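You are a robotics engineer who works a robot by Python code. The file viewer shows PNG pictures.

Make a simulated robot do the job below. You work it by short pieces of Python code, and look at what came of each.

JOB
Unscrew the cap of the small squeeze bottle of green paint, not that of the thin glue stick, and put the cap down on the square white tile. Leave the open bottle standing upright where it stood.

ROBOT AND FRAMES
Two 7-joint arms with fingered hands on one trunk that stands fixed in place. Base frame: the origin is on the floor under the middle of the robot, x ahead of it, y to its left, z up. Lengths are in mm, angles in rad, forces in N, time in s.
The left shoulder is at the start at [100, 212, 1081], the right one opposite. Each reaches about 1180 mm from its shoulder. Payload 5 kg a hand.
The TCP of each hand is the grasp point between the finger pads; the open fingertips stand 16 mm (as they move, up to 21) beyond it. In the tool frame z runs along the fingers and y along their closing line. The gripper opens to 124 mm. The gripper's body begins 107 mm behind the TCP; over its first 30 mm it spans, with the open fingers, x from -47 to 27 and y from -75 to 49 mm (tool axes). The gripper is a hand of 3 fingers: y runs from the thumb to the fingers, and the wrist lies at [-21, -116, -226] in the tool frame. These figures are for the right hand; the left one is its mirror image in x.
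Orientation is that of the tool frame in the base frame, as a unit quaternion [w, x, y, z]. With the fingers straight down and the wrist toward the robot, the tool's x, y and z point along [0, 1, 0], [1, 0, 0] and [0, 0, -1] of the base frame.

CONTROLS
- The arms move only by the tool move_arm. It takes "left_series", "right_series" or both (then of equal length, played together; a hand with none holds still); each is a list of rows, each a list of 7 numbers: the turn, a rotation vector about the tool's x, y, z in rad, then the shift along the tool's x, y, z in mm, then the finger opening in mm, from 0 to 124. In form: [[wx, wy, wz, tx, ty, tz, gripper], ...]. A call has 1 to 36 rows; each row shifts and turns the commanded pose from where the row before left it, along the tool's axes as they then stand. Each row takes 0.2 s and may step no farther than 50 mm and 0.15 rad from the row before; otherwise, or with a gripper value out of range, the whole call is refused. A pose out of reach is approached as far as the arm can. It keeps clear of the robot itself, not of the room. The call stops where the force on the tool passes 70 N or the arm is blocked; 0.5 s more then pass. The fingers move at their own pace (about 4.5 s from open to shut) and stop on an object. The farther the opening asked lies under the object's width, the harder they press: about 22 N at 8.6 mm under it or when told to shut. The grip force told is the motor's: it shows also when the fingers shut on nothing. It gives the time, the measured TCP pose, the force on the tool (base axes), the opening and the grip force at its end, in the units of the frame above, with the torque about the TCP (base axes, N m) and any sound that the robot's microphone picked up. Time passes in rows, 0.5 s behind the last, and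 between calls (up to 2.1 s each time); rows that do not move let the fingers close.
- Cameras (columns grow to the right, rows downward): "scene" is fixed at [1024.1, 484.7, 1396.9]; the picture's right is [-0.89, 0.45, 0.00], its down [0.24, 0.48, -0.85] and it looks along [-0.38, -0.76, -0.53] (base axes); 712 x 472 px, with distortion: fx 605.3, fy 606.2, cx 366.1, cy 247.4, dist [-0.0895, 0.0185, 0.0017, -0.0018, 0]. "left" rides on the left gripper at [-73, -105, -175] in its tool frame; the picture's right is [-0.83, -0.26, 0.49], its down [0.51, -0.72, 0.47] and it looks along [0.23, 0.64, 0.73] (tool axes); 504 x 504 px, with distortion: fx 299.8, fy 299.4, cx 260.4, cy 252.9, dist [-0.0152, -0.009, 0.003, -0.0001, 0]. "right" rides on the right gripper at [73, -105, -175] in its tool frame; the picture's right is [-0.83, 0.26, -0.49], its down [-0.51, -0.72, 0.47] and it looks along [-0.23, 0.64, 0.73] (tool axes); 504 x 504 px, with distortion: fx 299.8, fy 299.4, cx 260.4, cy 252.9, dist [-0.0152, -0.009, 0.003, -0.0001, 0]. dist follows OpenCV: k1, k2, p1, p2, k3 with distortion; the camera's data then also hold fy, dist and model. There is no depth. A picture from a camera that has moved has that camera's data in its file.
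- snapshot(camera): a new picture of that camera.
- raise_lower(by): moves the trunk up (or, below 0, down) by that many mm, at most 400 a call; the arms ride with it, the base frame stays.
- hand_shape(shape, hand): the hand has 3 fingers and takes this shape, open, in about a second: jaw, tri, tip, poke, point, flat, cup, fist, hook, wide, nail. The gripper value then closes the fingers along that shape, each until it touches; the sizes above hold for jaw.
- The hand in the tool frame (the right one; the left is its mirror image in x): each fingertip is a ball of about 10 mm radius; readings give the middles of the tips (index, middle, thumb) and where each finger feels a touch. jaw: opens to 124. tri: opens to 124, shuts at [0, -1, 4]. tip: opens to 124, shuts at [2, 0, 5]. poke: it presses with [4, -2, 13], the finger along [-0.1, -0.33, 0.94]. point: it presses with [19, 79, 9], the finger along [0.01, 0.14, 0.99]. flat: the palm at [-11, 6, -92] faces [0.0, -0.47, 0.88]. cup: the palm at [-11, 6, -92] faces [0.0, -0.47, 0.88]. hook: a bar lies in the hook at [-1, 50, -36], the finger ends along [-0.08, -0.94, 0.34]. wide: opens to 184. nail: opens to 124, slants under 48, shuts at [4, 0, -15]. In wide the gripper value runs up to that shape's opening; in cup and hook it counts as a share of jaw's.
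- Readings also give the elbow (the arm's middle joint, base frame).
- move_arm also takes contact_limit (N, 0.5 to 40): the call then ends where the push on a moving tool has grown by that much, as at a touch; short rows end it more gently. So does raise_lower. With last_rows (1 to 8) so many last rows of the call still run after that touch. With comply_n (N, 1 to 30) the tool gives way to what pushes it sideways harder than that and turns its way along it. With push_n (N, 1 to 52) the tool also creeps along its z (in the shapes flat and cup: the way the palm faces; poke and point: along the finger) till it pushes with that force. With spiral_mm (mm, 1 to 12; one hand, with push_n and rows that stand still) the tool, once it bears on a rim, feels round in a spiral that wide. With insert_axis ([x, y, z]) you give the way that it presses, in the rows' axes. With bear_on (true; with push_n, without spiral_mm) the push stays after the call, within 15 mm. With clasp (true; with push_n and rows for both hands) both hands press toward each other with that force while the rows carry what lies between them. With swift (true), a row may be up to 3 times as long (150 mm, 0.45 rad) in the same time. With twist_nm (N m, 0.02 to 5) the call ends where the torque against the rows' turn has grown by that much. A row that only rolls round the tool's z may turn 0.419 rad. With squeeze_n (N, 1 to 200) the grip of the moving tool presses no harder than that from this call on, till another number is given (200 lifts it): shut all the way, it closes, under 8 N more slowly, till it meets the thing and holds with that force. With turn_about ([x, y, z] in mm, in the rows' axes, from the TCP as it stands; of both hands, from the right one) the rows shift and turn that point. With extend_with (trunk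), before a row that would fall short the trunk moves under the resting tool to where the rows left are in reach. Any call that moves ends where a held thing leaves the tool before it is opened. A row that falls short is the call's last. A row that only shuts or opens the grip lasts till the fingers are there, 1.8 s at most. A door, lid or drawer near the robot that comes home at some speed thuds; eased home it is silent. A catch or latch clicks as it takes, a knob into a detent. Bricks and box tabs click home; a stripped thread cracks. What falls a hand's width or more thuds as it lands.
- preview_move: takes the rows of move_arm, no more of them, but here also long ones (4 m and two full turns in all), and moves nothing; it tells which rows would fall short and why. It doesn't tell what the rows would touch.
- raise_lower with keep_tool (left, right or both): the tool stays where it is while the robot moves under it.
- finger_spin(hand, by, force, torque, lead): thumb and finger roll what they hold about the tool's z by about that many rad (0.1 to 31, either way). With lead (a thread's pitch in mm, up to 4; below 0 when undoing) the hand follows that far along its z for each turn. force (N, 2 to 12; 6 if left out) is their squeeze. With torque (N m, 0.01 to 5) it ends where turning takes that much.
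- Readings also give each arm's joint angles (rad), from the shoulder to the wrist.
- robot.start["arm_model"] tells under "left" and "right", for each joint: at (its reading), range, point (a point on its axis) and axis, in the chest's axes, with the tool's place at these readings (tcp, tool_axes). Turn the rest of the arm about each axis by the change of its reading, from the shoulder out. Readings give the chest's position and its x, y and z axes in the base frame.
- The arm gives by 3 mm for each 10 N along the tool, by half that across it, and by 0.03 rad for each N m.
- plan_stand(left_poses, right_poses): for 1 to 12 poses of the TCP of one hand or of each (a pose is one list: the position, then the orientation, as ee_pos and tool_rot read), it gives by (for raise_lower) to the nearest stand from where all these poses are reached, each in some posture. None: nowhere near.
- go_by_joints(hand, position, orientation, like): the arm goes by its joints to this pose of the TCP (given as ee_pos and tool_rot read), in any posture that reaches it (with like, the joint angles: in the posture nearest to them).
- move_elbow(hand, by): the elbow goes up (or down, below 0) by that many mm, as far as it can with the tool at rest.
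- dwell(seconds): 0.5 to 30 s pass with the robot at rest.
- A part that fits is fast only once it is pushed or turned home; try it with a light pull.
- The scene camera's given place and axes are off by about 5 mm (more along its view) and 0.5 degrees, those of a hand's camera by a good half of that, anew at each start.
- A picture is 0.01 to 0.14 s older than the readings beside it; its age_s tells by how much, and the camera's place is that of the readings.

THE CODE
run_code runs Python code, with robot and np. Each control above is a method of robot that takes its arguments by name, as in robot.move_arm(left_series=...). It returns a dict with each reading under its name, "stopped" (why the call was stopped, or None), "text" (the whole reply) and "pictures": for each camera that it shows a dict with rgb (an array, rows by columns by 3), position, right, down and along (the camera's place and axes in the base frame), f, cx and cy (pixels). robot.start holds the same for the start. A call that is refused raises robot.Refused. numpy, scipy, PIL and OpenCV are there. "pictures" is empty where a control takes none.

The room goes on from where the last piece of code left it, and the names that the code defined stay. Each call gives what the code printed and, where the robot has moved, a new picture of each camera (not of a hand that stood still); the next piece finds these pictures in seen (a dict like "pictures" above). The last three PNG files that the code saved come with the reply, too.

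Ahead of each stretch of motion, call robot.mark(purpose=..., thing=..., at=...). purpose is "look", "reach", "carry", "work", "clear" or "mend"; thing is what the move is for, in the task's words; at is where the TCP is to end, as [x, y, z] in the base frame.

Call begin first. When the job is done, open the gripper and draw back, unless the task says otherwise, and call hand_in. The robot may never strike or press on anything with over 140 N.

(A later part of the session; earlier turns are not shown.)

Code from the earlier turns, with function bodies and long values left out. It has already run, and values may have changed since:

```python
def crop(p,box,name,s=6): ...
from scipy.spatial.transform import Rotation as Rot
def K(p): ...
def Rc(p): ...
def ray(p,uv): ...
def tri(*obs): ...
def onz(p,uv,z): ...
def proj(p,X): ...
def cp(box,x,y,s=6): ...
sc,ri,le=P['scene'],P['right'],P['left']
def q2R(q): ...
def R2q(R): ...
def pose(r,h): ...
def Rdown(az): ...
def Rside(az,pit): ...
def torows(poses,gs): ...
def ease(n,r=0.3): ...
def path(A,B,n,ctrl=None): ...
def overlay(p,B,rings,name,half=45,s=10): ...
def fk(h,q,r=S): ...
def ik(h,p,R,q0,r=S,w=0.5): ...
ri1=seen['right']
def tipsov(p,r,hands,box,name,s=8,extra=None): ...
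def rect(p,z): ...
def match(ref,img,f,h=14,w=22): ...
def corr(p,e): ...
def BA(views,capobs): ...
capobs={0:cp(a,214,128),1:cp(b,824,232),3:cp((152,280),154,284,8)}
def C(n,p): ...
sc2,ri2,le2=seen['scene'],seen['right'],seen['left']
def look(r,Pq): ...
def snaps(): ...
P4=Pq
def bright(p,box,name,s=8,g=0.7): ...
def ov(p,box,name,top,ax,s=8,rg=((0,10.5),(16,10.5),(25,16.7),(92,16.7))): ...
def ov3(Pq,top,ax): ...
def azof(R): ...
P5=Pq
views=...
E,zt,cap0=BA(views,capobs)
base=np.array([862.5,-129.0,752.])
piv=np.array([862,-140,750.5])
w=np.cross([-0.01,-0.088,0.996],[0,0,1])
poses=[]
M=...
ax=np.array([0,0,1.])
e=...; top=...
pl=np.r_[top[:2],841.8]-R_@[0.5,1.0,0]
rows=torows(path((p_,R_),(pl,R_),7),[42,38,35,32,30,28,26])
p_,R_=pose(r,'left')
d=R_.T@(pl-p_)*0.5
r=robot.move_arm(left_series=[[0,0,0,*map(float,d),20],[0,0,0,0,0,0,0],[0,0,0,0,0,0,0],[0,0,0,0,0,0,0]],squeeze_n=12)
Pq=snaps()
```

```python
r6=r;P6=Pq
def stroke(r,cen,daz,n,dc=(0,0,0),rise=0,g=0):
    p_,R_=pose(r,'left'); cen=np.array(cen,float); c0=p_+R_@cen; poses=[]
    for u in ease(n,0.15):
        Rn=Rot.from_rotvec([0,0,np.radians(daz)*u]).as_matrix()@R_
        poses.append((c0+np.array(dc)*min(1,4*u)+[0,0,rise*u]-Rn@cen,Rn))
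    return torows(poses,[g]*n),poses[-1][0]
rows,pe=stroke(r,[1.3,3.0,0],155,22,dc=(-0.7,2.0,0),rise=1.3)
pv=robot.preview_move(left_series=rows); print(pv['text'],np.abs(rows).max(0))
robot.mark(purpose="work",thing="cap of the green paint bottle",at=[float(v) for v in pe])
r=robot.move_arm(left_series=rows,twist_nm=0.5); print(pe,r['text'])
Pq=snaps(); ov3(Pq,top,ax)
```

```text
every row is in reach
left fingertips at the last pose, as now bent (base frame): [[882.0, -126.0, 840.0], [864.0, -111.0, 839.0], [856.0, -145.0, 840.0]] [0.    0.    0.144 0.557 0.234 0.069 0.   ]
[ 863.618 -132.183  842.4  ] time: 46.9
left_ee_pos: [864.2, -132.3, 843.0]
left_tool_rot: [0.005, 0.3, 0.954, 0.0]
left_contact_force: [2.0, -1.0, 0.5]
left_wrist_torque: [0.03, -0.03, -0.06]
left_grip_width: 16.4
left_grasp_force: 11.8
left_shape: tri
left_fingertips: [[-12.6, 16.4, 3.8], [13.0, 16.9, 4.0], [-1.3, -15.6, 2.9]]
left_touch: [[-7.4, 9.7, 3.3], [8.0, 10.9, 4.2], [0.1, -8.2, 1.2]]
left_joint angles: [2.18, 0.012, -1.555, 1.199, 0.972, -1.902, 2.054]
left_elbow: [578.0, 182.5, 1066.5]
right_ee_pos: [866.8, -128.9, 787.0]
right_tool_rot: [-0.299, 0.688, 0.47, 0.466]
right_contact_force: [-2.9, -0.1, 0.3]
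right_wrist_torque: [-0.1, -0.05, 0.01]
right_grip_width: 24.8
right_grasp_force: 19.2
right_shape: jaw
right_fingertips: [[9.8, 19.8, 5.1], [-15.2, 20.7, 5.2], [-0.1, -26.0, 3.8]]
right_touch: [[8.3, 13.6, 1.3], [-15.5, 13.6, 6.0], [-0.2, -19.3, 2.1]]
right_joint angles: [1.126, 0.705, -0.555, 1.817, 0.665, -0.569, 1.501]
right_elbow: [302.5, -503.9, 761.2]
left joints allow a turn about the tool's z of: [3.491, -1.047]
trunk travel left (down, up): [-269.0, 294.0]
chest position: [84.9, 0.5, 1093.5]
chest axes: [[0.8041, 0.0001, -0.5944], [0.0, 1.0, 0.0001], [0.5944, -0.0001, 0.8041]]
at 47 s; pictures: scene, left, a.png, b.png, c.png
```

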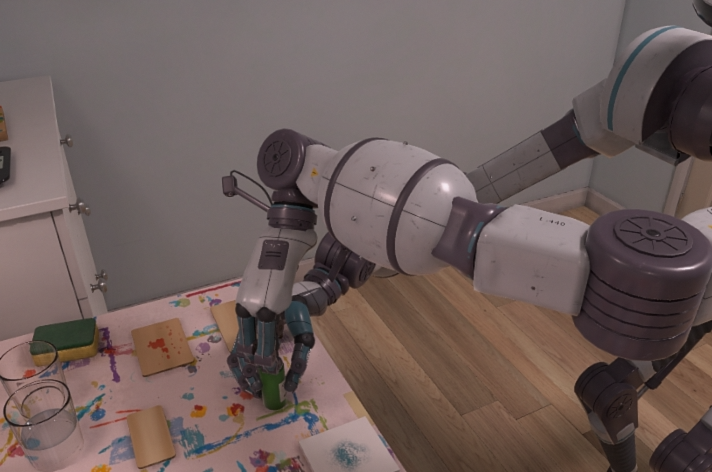

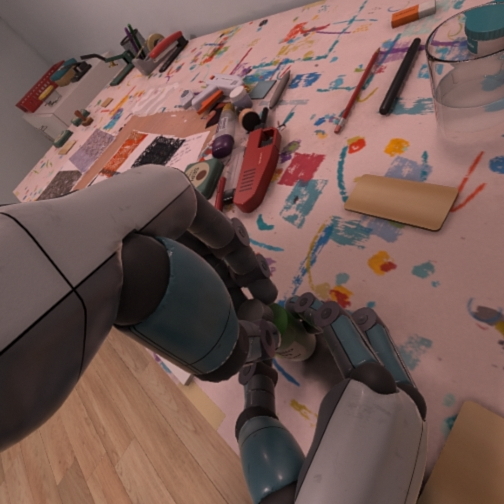

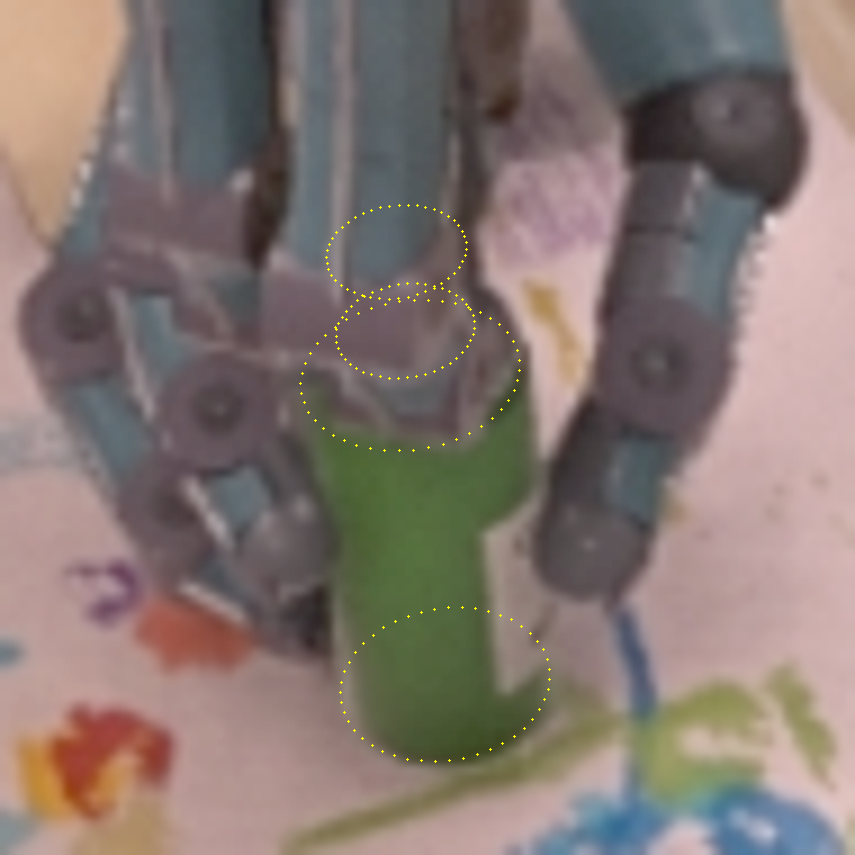

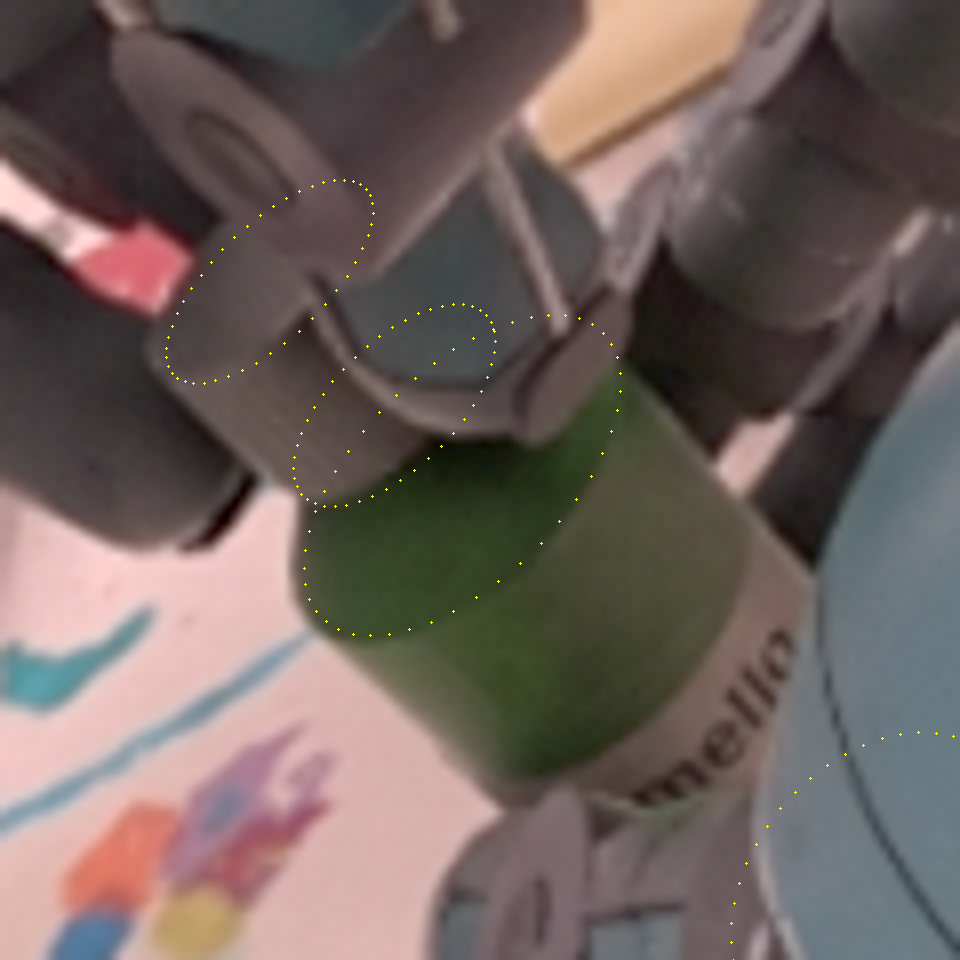

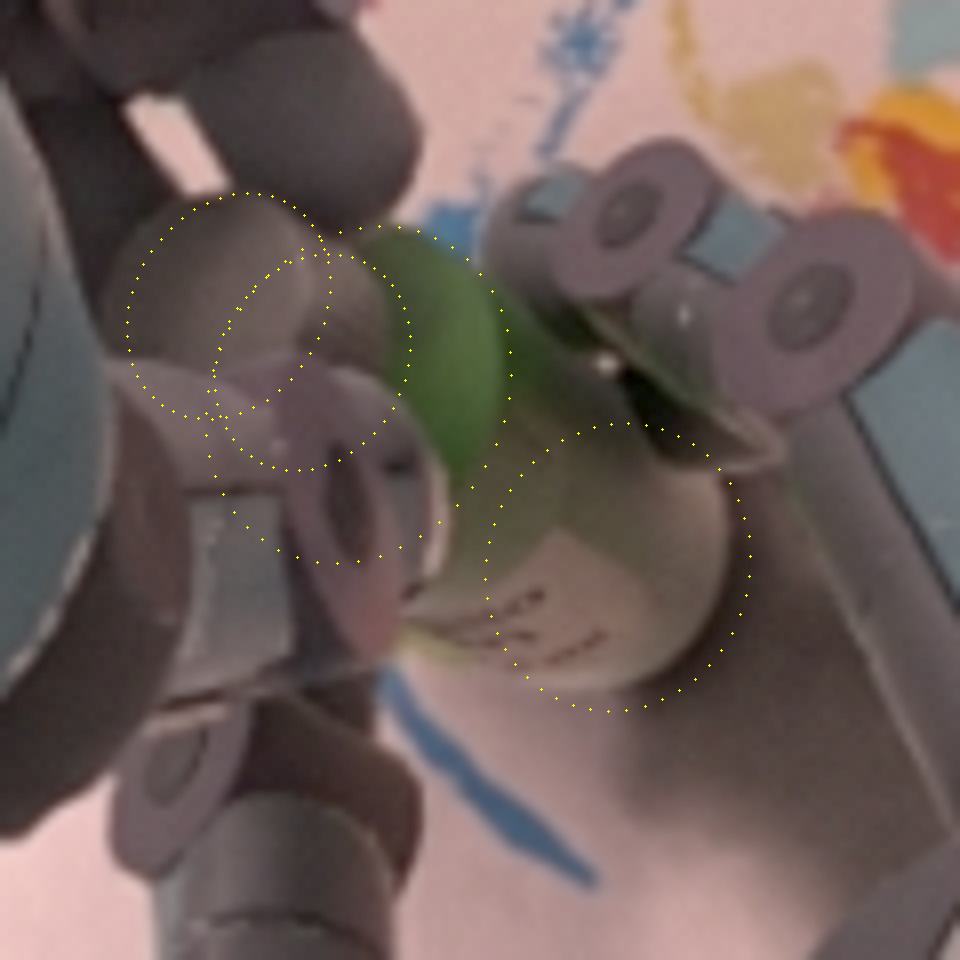

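```python
r7=r;P7=Pq
robot.mark(purpose="work",thing="cap of the green paint bottle",at=[float(v) for v in pe+[0,0,5]])
r=robot.move_arm(left_series=[[0,0,0,0,0,-1.0,0]]*5,right_series=[[0,0,0,0,0,0,0]]*5,squeeze_n=10,contact_limit=3); print(r['text'])
Pq=snaps(); ov3(Pq,top,ax)
```

```text
time: 48.5
left_ee_pos: [864.5, -133.2, 844.8]
left_tool_rot: [0.005, 0.3, 0.954, -0.001]
left_contact_force: [1.1, -0.6, -2.5]
left_wrist_torque: [0.05, -0.06, -0.01]
left_grip_width: 17.7
left_grasp_force: 9.5
left_shape: tri
left_fingertips: [[-12.6, 16.4, 3.8], [12.5, 17.9, 4.2], [-1.3, -15.6, 2.9]]
left_touch: [[-6.5, 10.1, 2.1], [8.0, 11.5, 4.1], [-0.3, -7.1, 0.6]]
left_joint angles: [2.225, 0.01, -1.623, 1.197, 1.045, -1.862, 2.075]
left_elbow: [579.1, 180.5, 1088.0]
right_ee_pos: [866.2, -128.6, 789.6]
right_tool_rot: [-0.3, 0.687, 0.47, 0.465]
right_contact_force: [-1.9, 1.3, 1.2]
right_wrist_torque: [-0.05, -0.05, -0.03]
right_grip_width: 26.9
right_grasp_force: 10.3
right_shape: jaw
right_fingertips: [[8.0, 20.2, 5.6], [-15.0, 20.7, 3.0], [1.6, -27.1, 2.2]]
right_touch: [[7.2, 13.5, 2.3], [-15.3, 13.9, 6.4], [-0.2, -19.4, 2.8]]
right_joint angles: [1.124, 0.705, -0.555, 1.817, 0.667, -0.569, 1.501]
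right_elbow: [302.7, -506.9, 761.6]
left joints allow a turn about the tool's z of: [3.491, -1.047]
right joints allow a turn about the tool's z of: [2.269, -6.283]
trunk travel left (down, up): [-269.0, 294.0]
chest position: [84.3, -0.2, 1094.0]
chest axes: [[0.8044, 0.0, -0.5941], [0.0, 1.0, 0.0], [0.5941, 0.0, 0.8044]]
stopped in row 5 (left hand): the force on the tool changed by as much as was asked; the commanded pose now lies on the row's line, as far along as the tool got
at 48 s; pictures: scene, a.png, b.png, c.png
```

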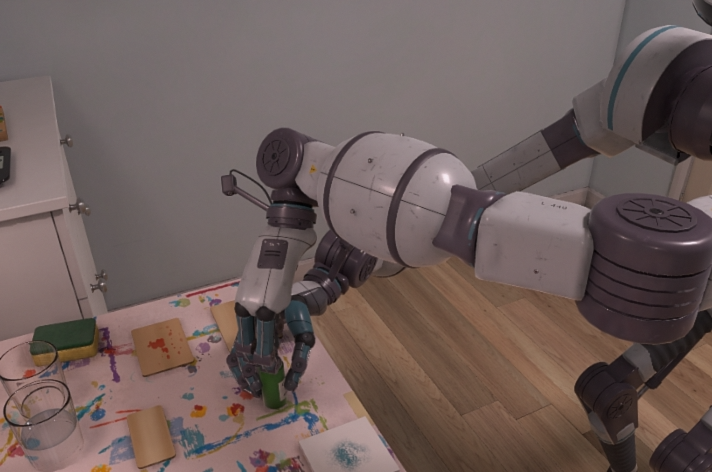

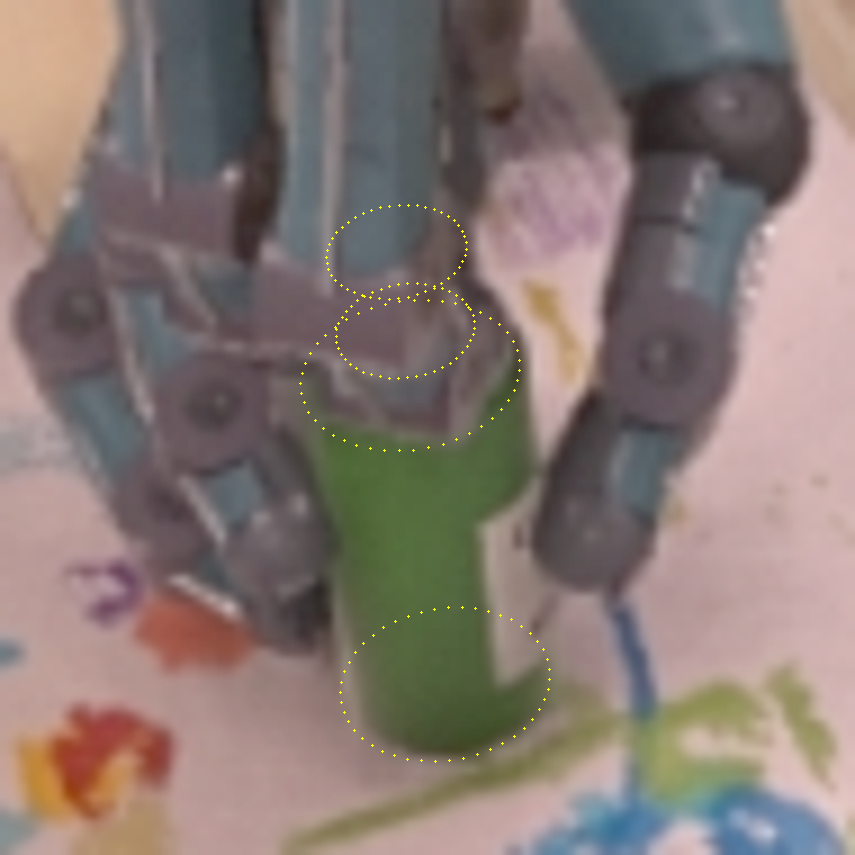

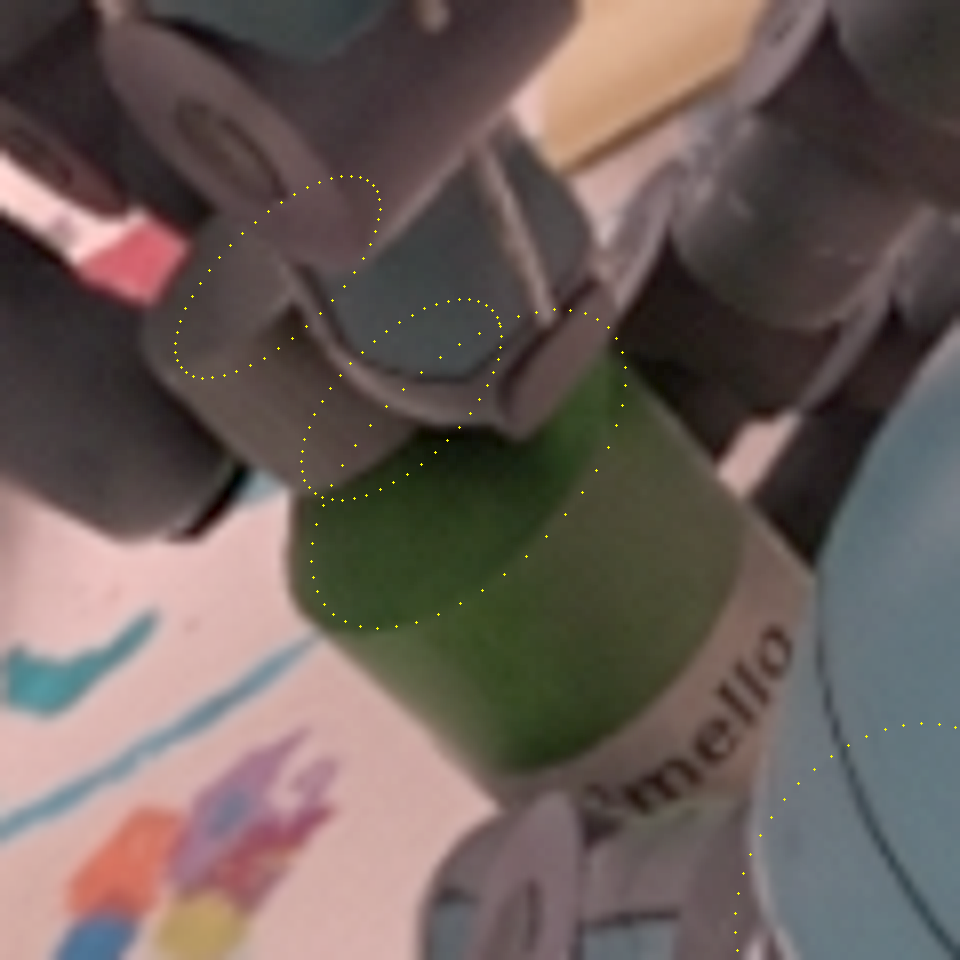

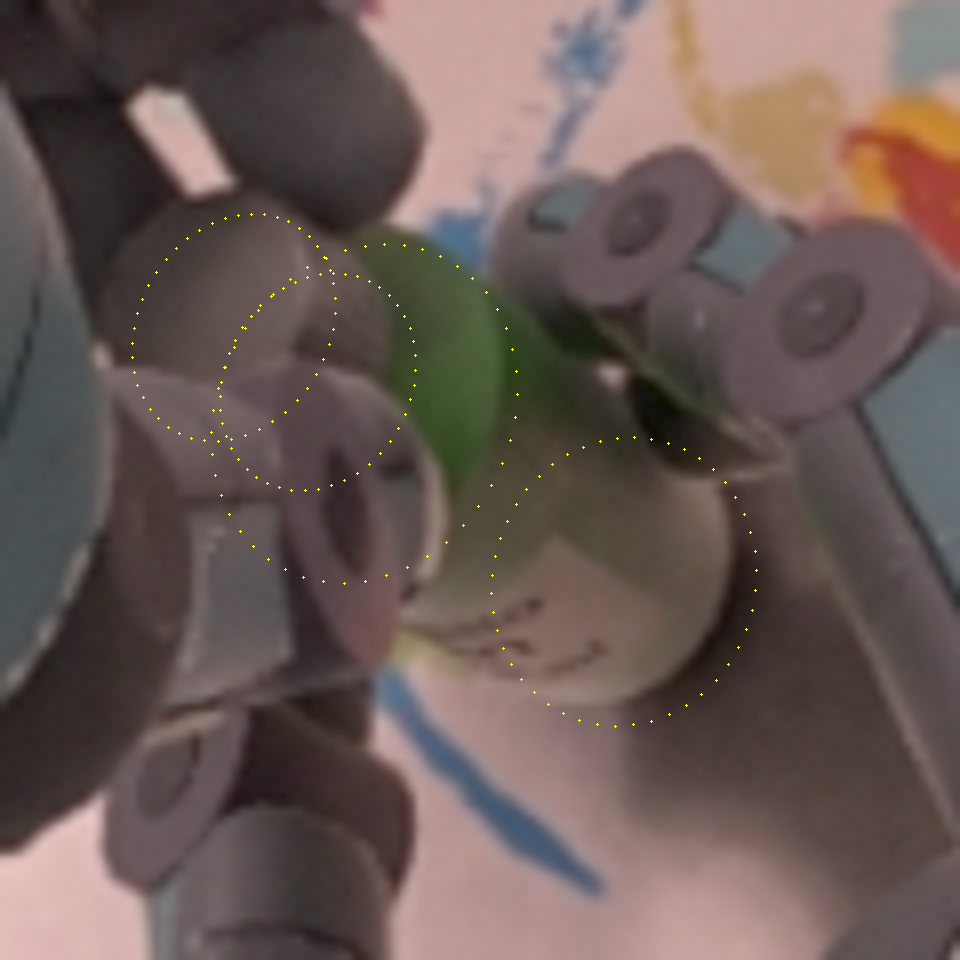

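```python
cen=np.array([1.0,2.8,0])
def windback(r,az,ctr,n=15):
    p_,R_=pose(r,'left'); c0=p_+R_@cen
    rows,pe=stroke(r,cen,az-azof(R_),n,dc=np.array(ctr)-c0,g=34)
    rows[-1][6]=28
    return [[0,0,0,0,0,0,34]]+rows,pe
ctr=np.array([864.2,-128.6,843.0])
rows,pe=windback(r,-105,ctr)
pv=robot.preview_move(left_series=rows); print(pv['text'],np.abs(rows).max(0))
rows=[[0,0,x[2],x[3],x[4],x[5],x[6]] for x in rows]
if np.abs(rows).max(0)[2]>0.149:
    rows,pe=windback(r,-105,ctr,n=23)
print(np.abs(rows).max(0))
robot.mark(purpose="work",thing="cap of the green paint bottle",at=[float(v) for v in pe])
r=robot.move_arm(left_series=rows); print(pe,r['text'])
Pq=snaps(); top=np.array([864.2,-128.6,844]); ov3(Pq,top,ax)
```

```text
every row is in reach
left fingertips at the last pose, as now bent (base frame): [[846.0, -137.0, 839.0], [869.0, -145.0, 839.0], [865.0, -109.0, 840.0]] [ 0.002  0.     0.219  1.276  0.195  0.548 34.   ]
[ 0.001  0.     0.142  0.827  0.166  0.357 34.   ]
[ 863.959 -125.637  843.007] time: 54.8
left_ee_pos: [861.6, -125.7, 842.7]
left_tool_rot: [0.0, 0.992, -0.129, -0.008]
left_contact_force: [0.0, -0.5, -0.2]
left_wrist_torque: [0.01, 0.02, -0.03]
left_grip_width: 31.2
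left_grasp_force: 1.3
left_shape: tri
left_fingertips: [[-12.1, 24.4, 4.8], [11.2, 24.7, 5.4], [0.1, -26.8, 3.7]]
left_joint angles: [2.082, 0.175, -1.335, 0.965, 1.922, -1.374, -1.087]
left_elbow: [574.4, 262.3, 1029.4]
right_ee_pos: [866.2, -128.6, 789.4]
right_tool_rot: [-0.301, 0.688, 0.47, 0.465]
right_contact_force: [0.7, -0.2, -0.4]
right_wrist_torque: [-0.02, 0.0, -0.04]
right_grip_width: 28.3
right_grasp_force: 6.8
right_shape: jaw
right_fingertips: [[8.1, 21.0, 5.1], [-15.8, 22.6, 4.9], [-0.1, -26.8, 2.8]]
right_touch: [[6.9, 13.4, 2.1], [-15.0, 13.9, 5.9], [-1.2, -18.9, 1.9]]
right_joint angles: [1.124, 0.703, -0.555, 1.815, 0.667, -0.569, 1.501]
right_elbow: [302.7, -506.9, 761.6]
left joints allow a turn about the tool's z of: [0.698, -3.84]
trunk travel left (down, up): [-269.0, 294.0]
chest position: [84.0, -0.2, 1094.4]
chest axes: [[0.8047, -0.0001, -0.5937], [0.0001, 1.0, 0.0], [0.5937, 0.0, 0.8047]]
at 55 s; pictures: scene, left, a.png, b.png, c.png
```

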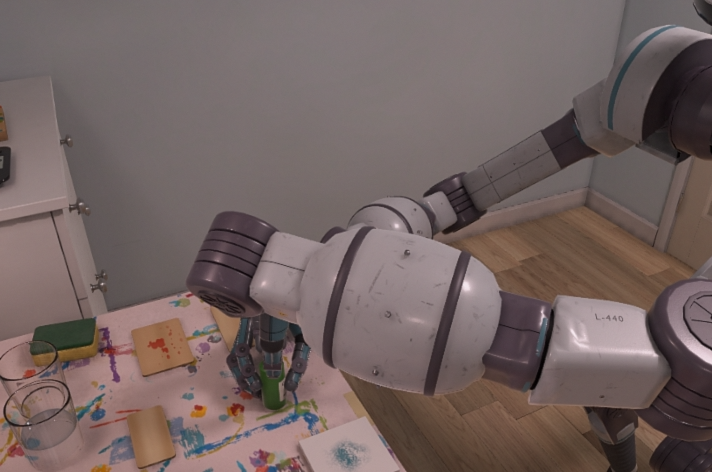

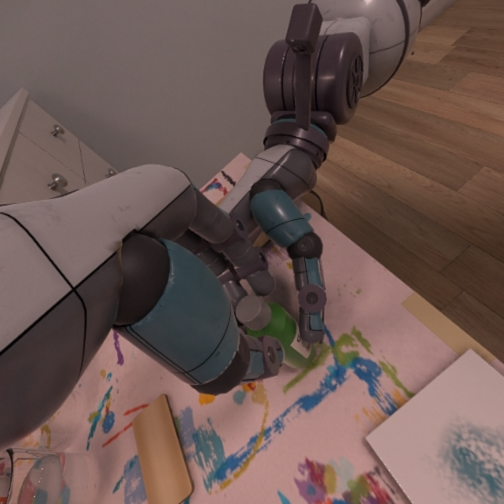

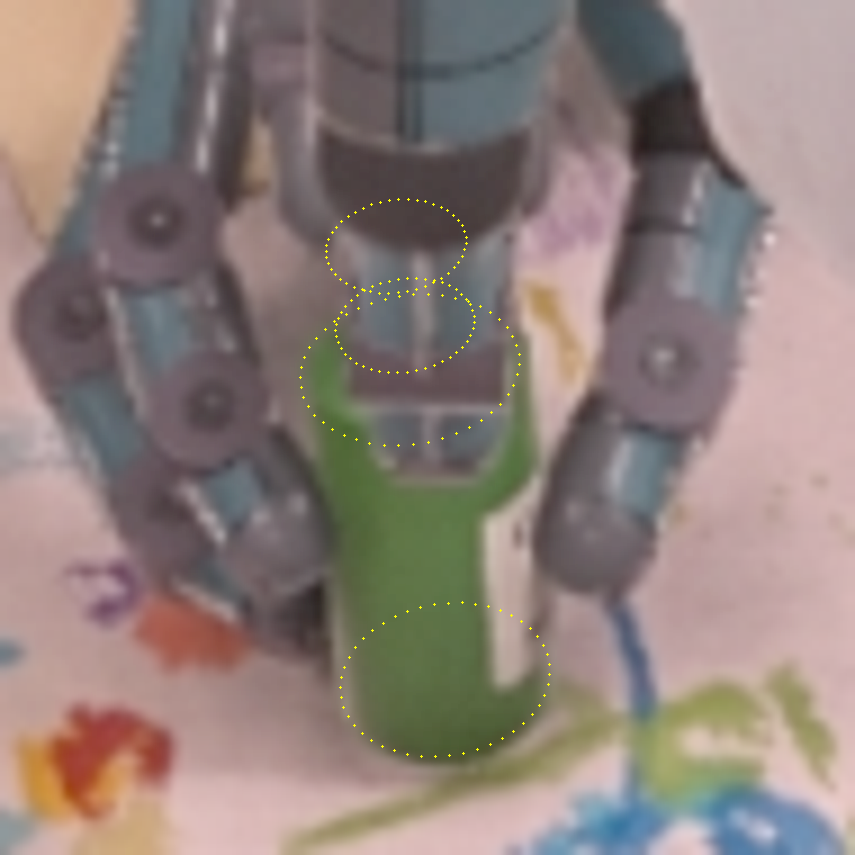

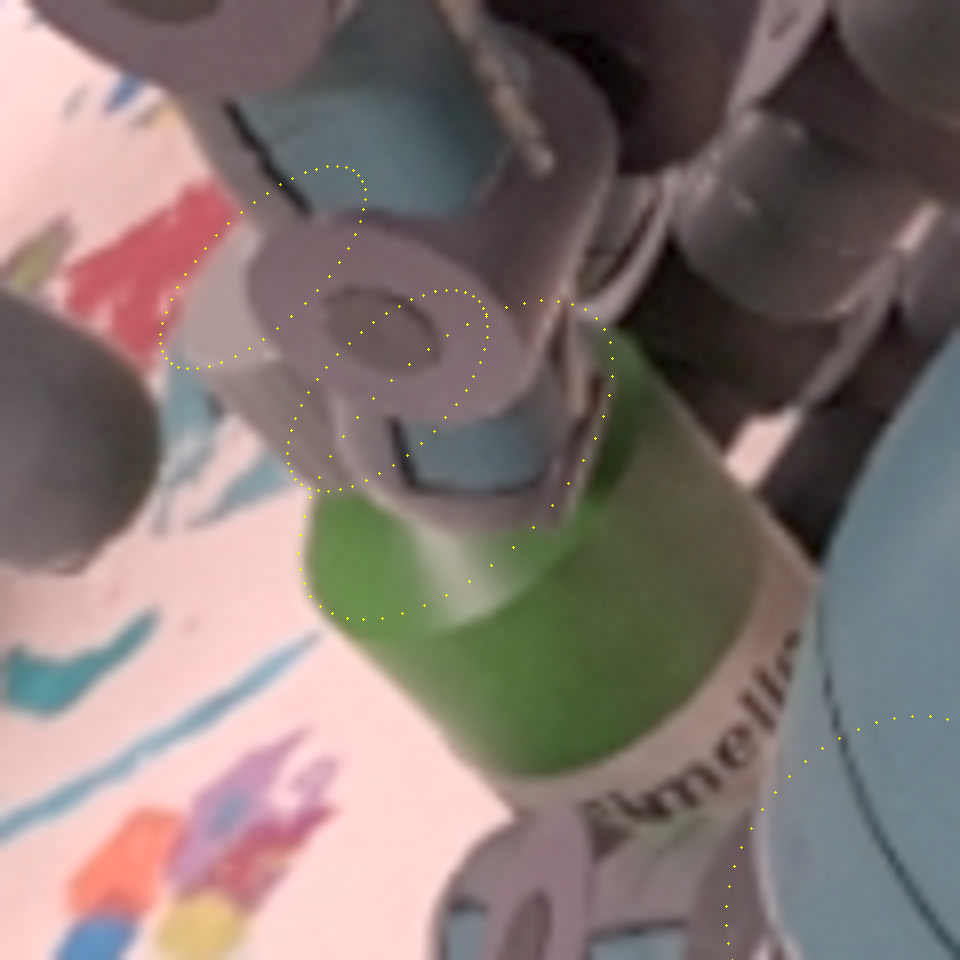

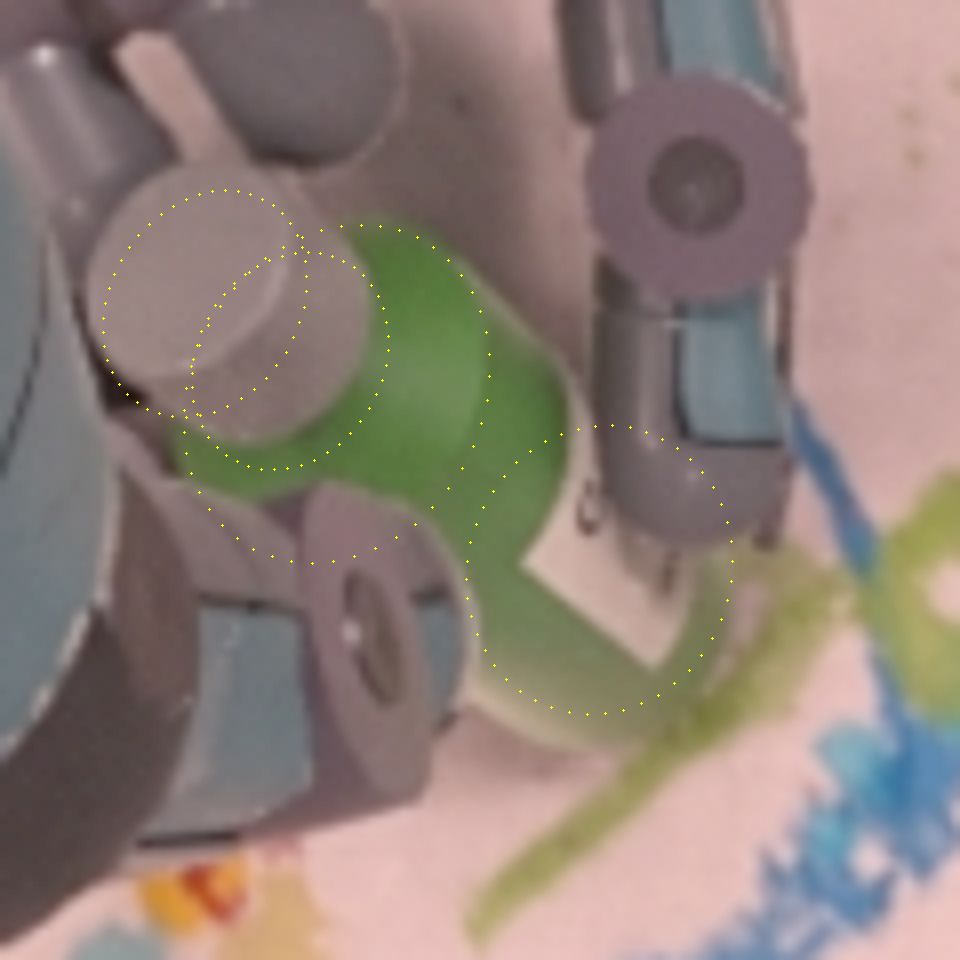

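```python
p_,R_=pose(r,'left')
cnow=onz(C('left',Pq['left']),cp((225,275),187,268,8),844.3)
p6,R6=pose(r6,'left'); c6=onz(C('left',P6['left']),cp((225,275),205,298,8),843.0)
print(cnow,R_.T@(cnow-p_),R6.T@(c6-p6))
Rt=Rdown(azof(R_)); pt=np.r_[cnow[:2],843.0]-Rt@cen; print(pt-p_)
rows=torows(path((p_,R_),(pt,Rt),2),[27,23])+[[0,0,0,0,0,0,0]]*2
robot.mark(purpose="work",thing="cap of the green paint bottle",at=[float(v) for v in pt])
r=robot.move_arm(left_series=rows,right_series=[[0]*7]*4,squeeze_n=11)
def brief(r):
    for h in('left','right'): print(h,[r.get(h+'_'+k) for k in('ee_pos','tool_rot','contact_force','wrist_torque','grip_width','grasp_force','touch')])
    print(r['stopped'])
brief(r)
ok=r['left_grasp_force']>8 and 15<r['left_grip_width']<22 and np.linalg.norm(r['left_contact_force'])<4
if ok:
    rows,pe=stroke(r,cen,165,23,dc=(0,1.0,0),rise=1.4)
    print(np.abs(rows).max(0))
    r=robot.move_arm(left_series=rows,twist_nm=0.4); print(pe,r['text'])
Pq=snaps(); ov3(Pq,top,ax)
```

```text
[ 863.722 -132.309  844.3  ] [ 3.716  5.849 -1.647] [ 1.121  2.548 -1.897]
[ 1.872 -3.646  0.3  ]
left [[865.4, -127.3, 842.4], [-0.002, 0.992, -0.129, -0.001], [-0.2, 0.2, -0.5], [0.01, -0.01, -0.02], 18.0, 7.7, [[-8.1, 11.7, 3.7], [7.3, 10.9, 3.2], [-1.0, -6.5, 2.3]]]
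right [[866.3, -128.6, 789.4], [-0.301, 0.688, 0.47, 0.465], [0.4, 0.1, -0.4], [0.02, 0.0, 0.0], 25.4, 7.7, [[7.3, 14.3, 2.2], [-15.1, 13.8, 6.0], [-1.2, -18.4, 2.0]]]
None
at 56 s; pictures: scene, left, a.png, b.png, c.png
```

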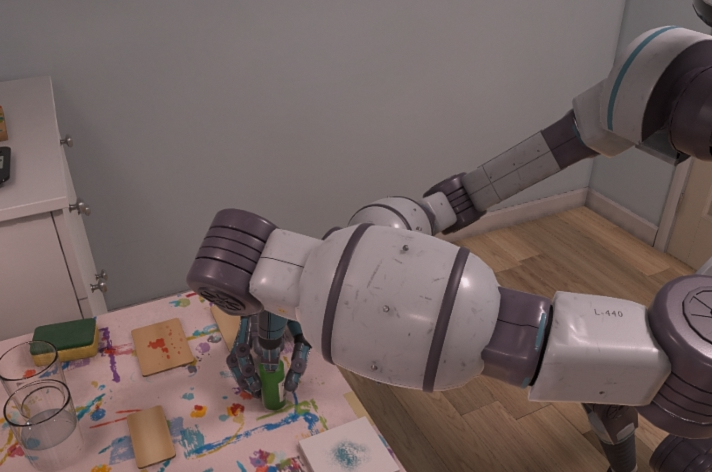

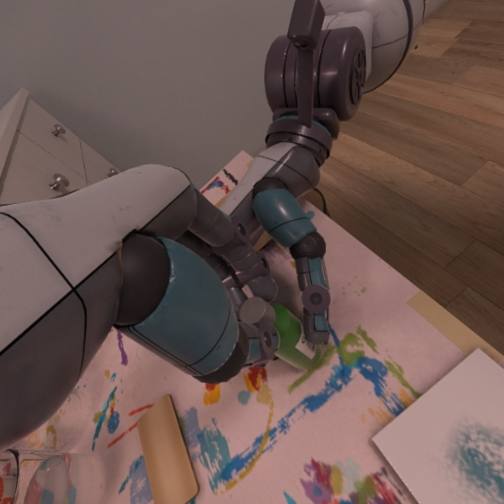

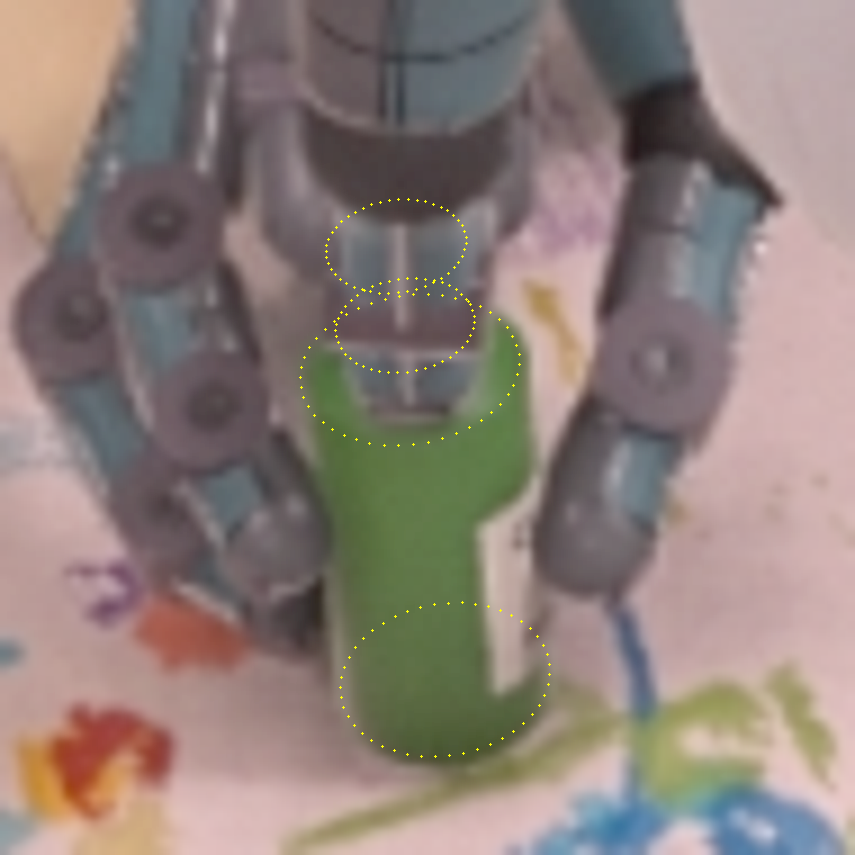

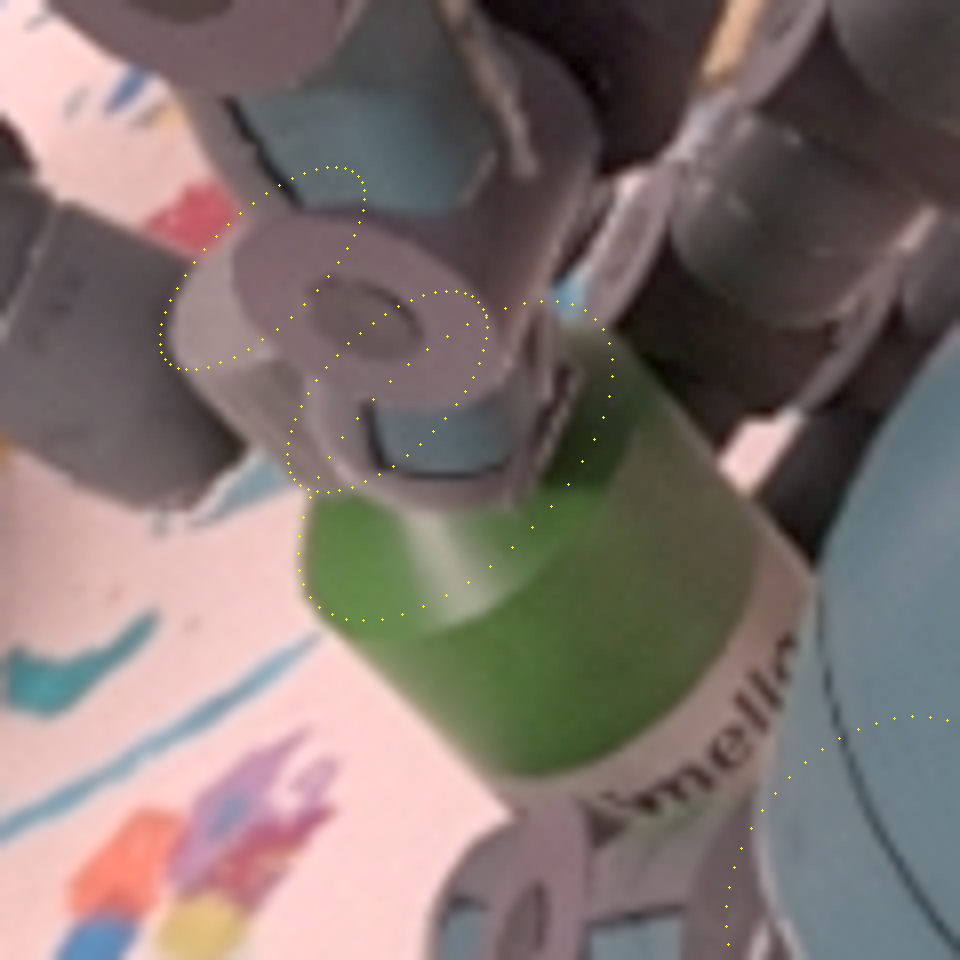

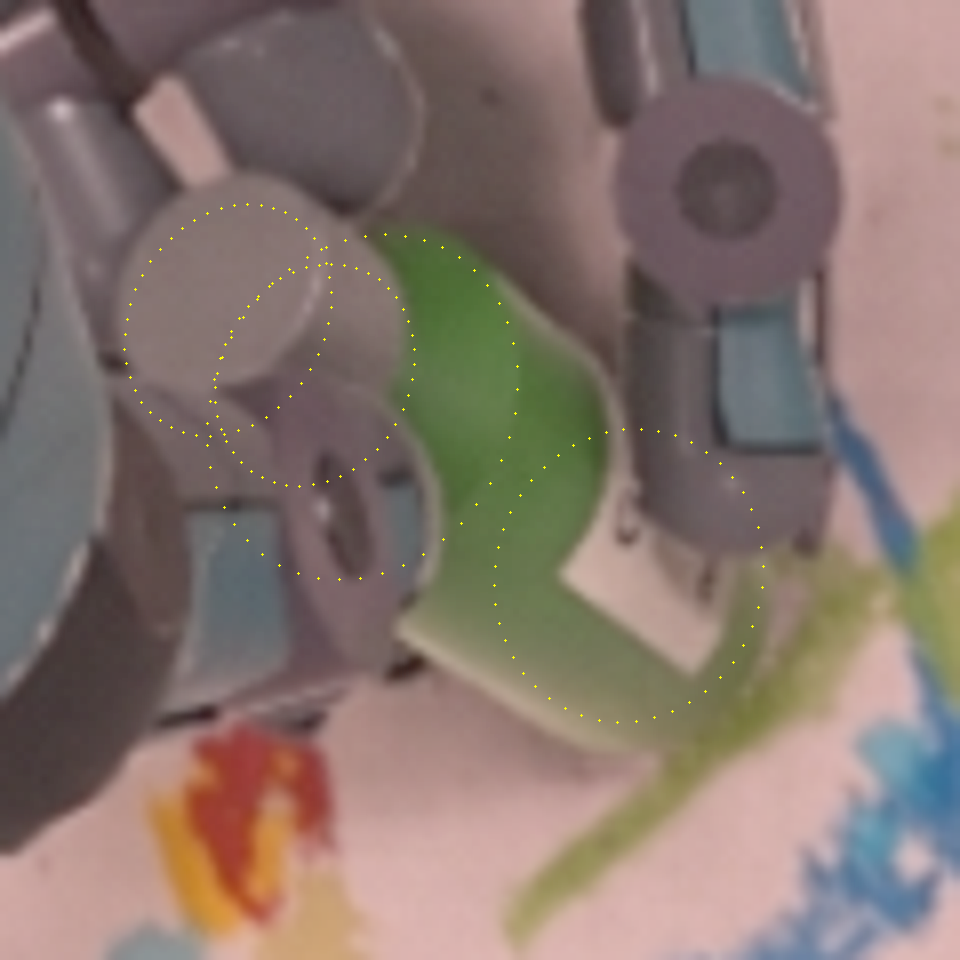

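```python
cen=np.array([0.4,3.2,0])
rows,pe=stroke(r,cen,165,23,dc=(-0.5,1.5,0),rise=1.4)
print(np.abs(rows).max(0))
robot.mark(purpose="work",thing="cap of the green paint bottle",at=[float(v) for v in pe])
r=robot.move_arm(left_series=rows,twist_nm=0.4); print(pe); brief(r); print([l for l in r['text'].split('\n') if 'sound' in l or 'heard' in l])
Pq=snaps(); ov3(Pq,top,ax)
```

```text
[0.    0.001 0.147 0.586 0.228 0.071 0.   ]
[ 863.224 -131.971  843.8  ]
left [[862.6, -134.0, 846.2], [0.004, 0.257, 0.966, -0.004], [0.1, 0.5, -1.2], [0.03, 0.01, 0.01], 16.1, 10.6, [[-8.3, 10.8, 4.3], [7.0, 10.8, 4.4], [-0.9, -7.4, 2.5]]]
right [[866.3, -128.7, 789.3], [-0.301, 0.688, 0.47, 0.465], [0.0, -0.8, -1.0], [0.02, 0.04, -0.01], 25.9, 9.0, [[7.6, 13.6, 2.1], [-15.3, 13.8, 5.6], [0.0, -18.1, 2.2]]]
None
[]
at 61 s; pictures: scene, left, a.png, b.png, c.png
```

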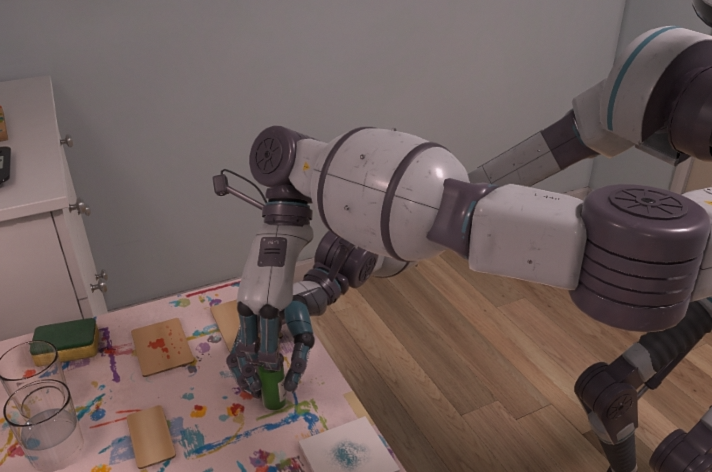

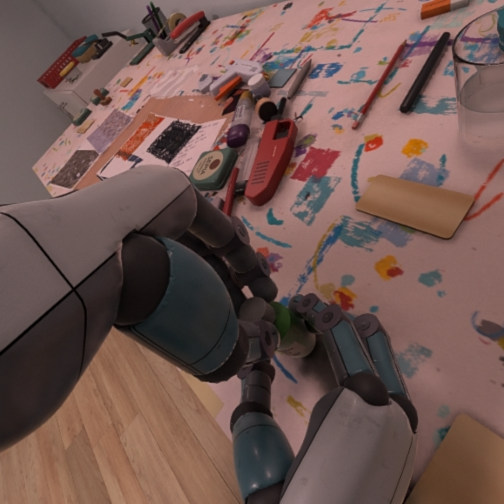

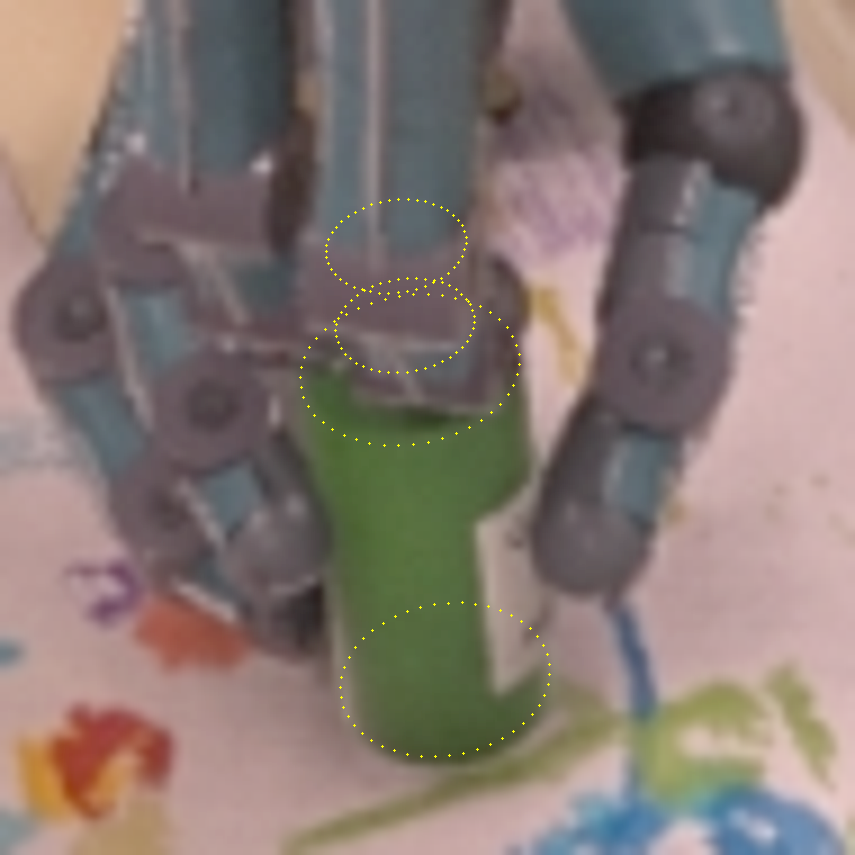

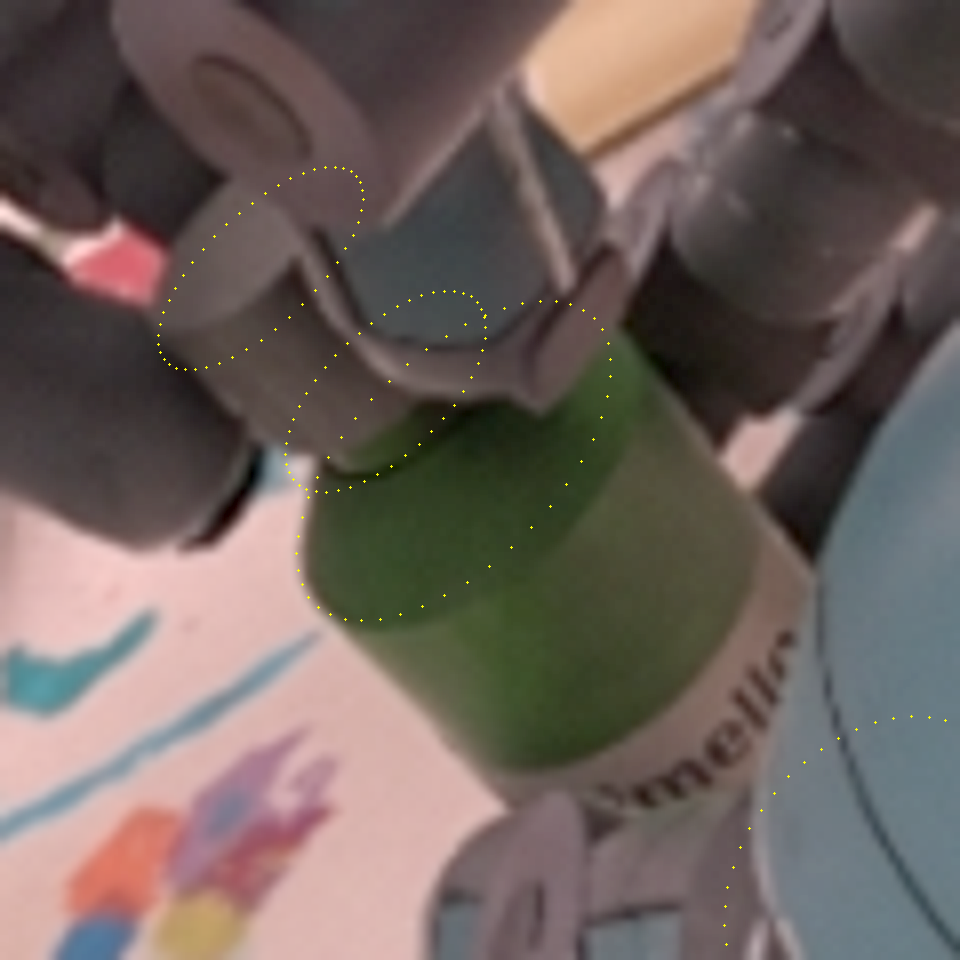

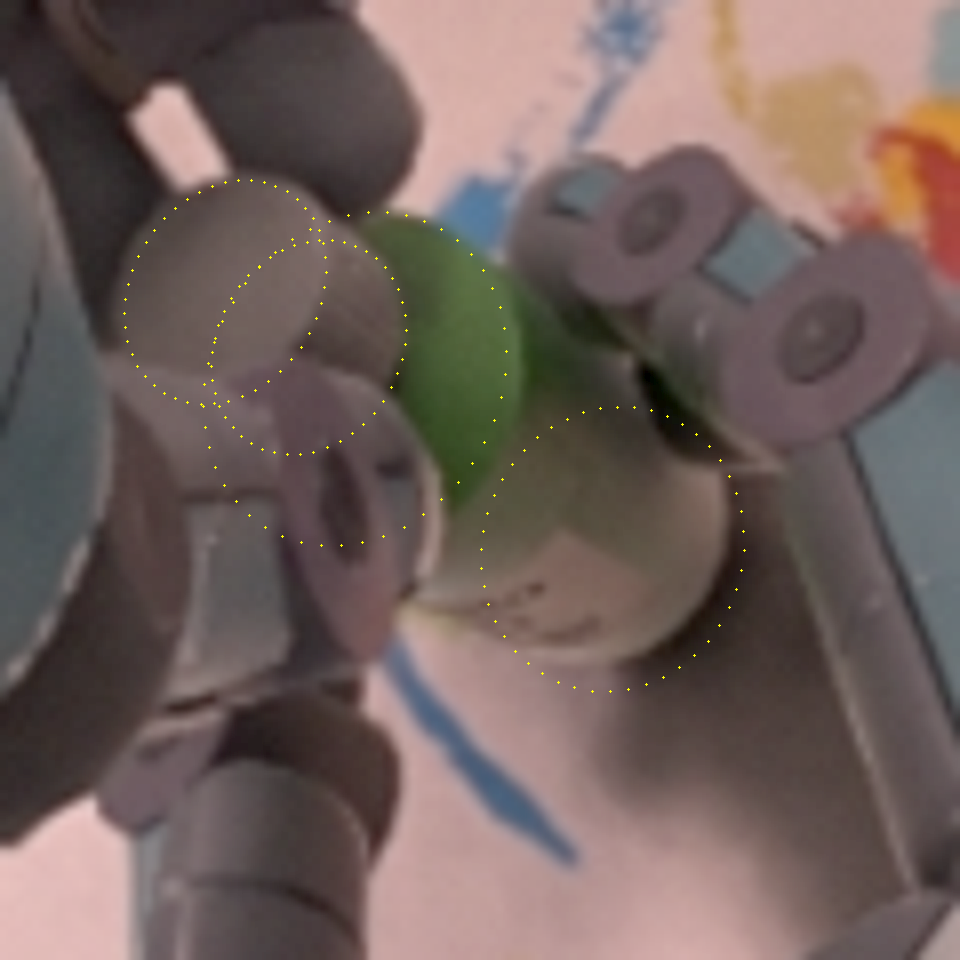

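```python
p_,R_=pose(r,'left')
robot.mark(purpose="work",thing="cap of the green paint bottle",at=[float(v) for v in p_+[0,0,26]])
r=robot.move_arm(left_series=[[0,0,0,0,0,-d,0] for d in (1.5,1.5,2,3,4,4,5,5)],contact_limit=3); brief(r)
Pq=snaps(); ov3(Pq,top,ax)
```

```text
left [[863.8, -134.6, 871.5], [0.003, 0.259, 0.966, -0.004], [0.3, 0.1, 1.0], [0.01, 0.0, 0.0], 16.0, 10.7, [[-7.9, 10.4, 4.9], [6.6, 10.7, 3.9], [-1.1, -6.6, 3.0]]]
right [[866.4, -128.5, 789.3], [-0.301, 0.688, 0.47, 0.465], [-0.5, -1.3, -0.4], [-0.01, 0.01, -0.01], 25.9, 8.9, [[7.1, 14.0, 1.4], [-15.2, 13.8, 6.0], [-0.2, -17.6, 2.4]]]
None
at 63 s; pictures: scene, left, a.png, b.png, c.png
```

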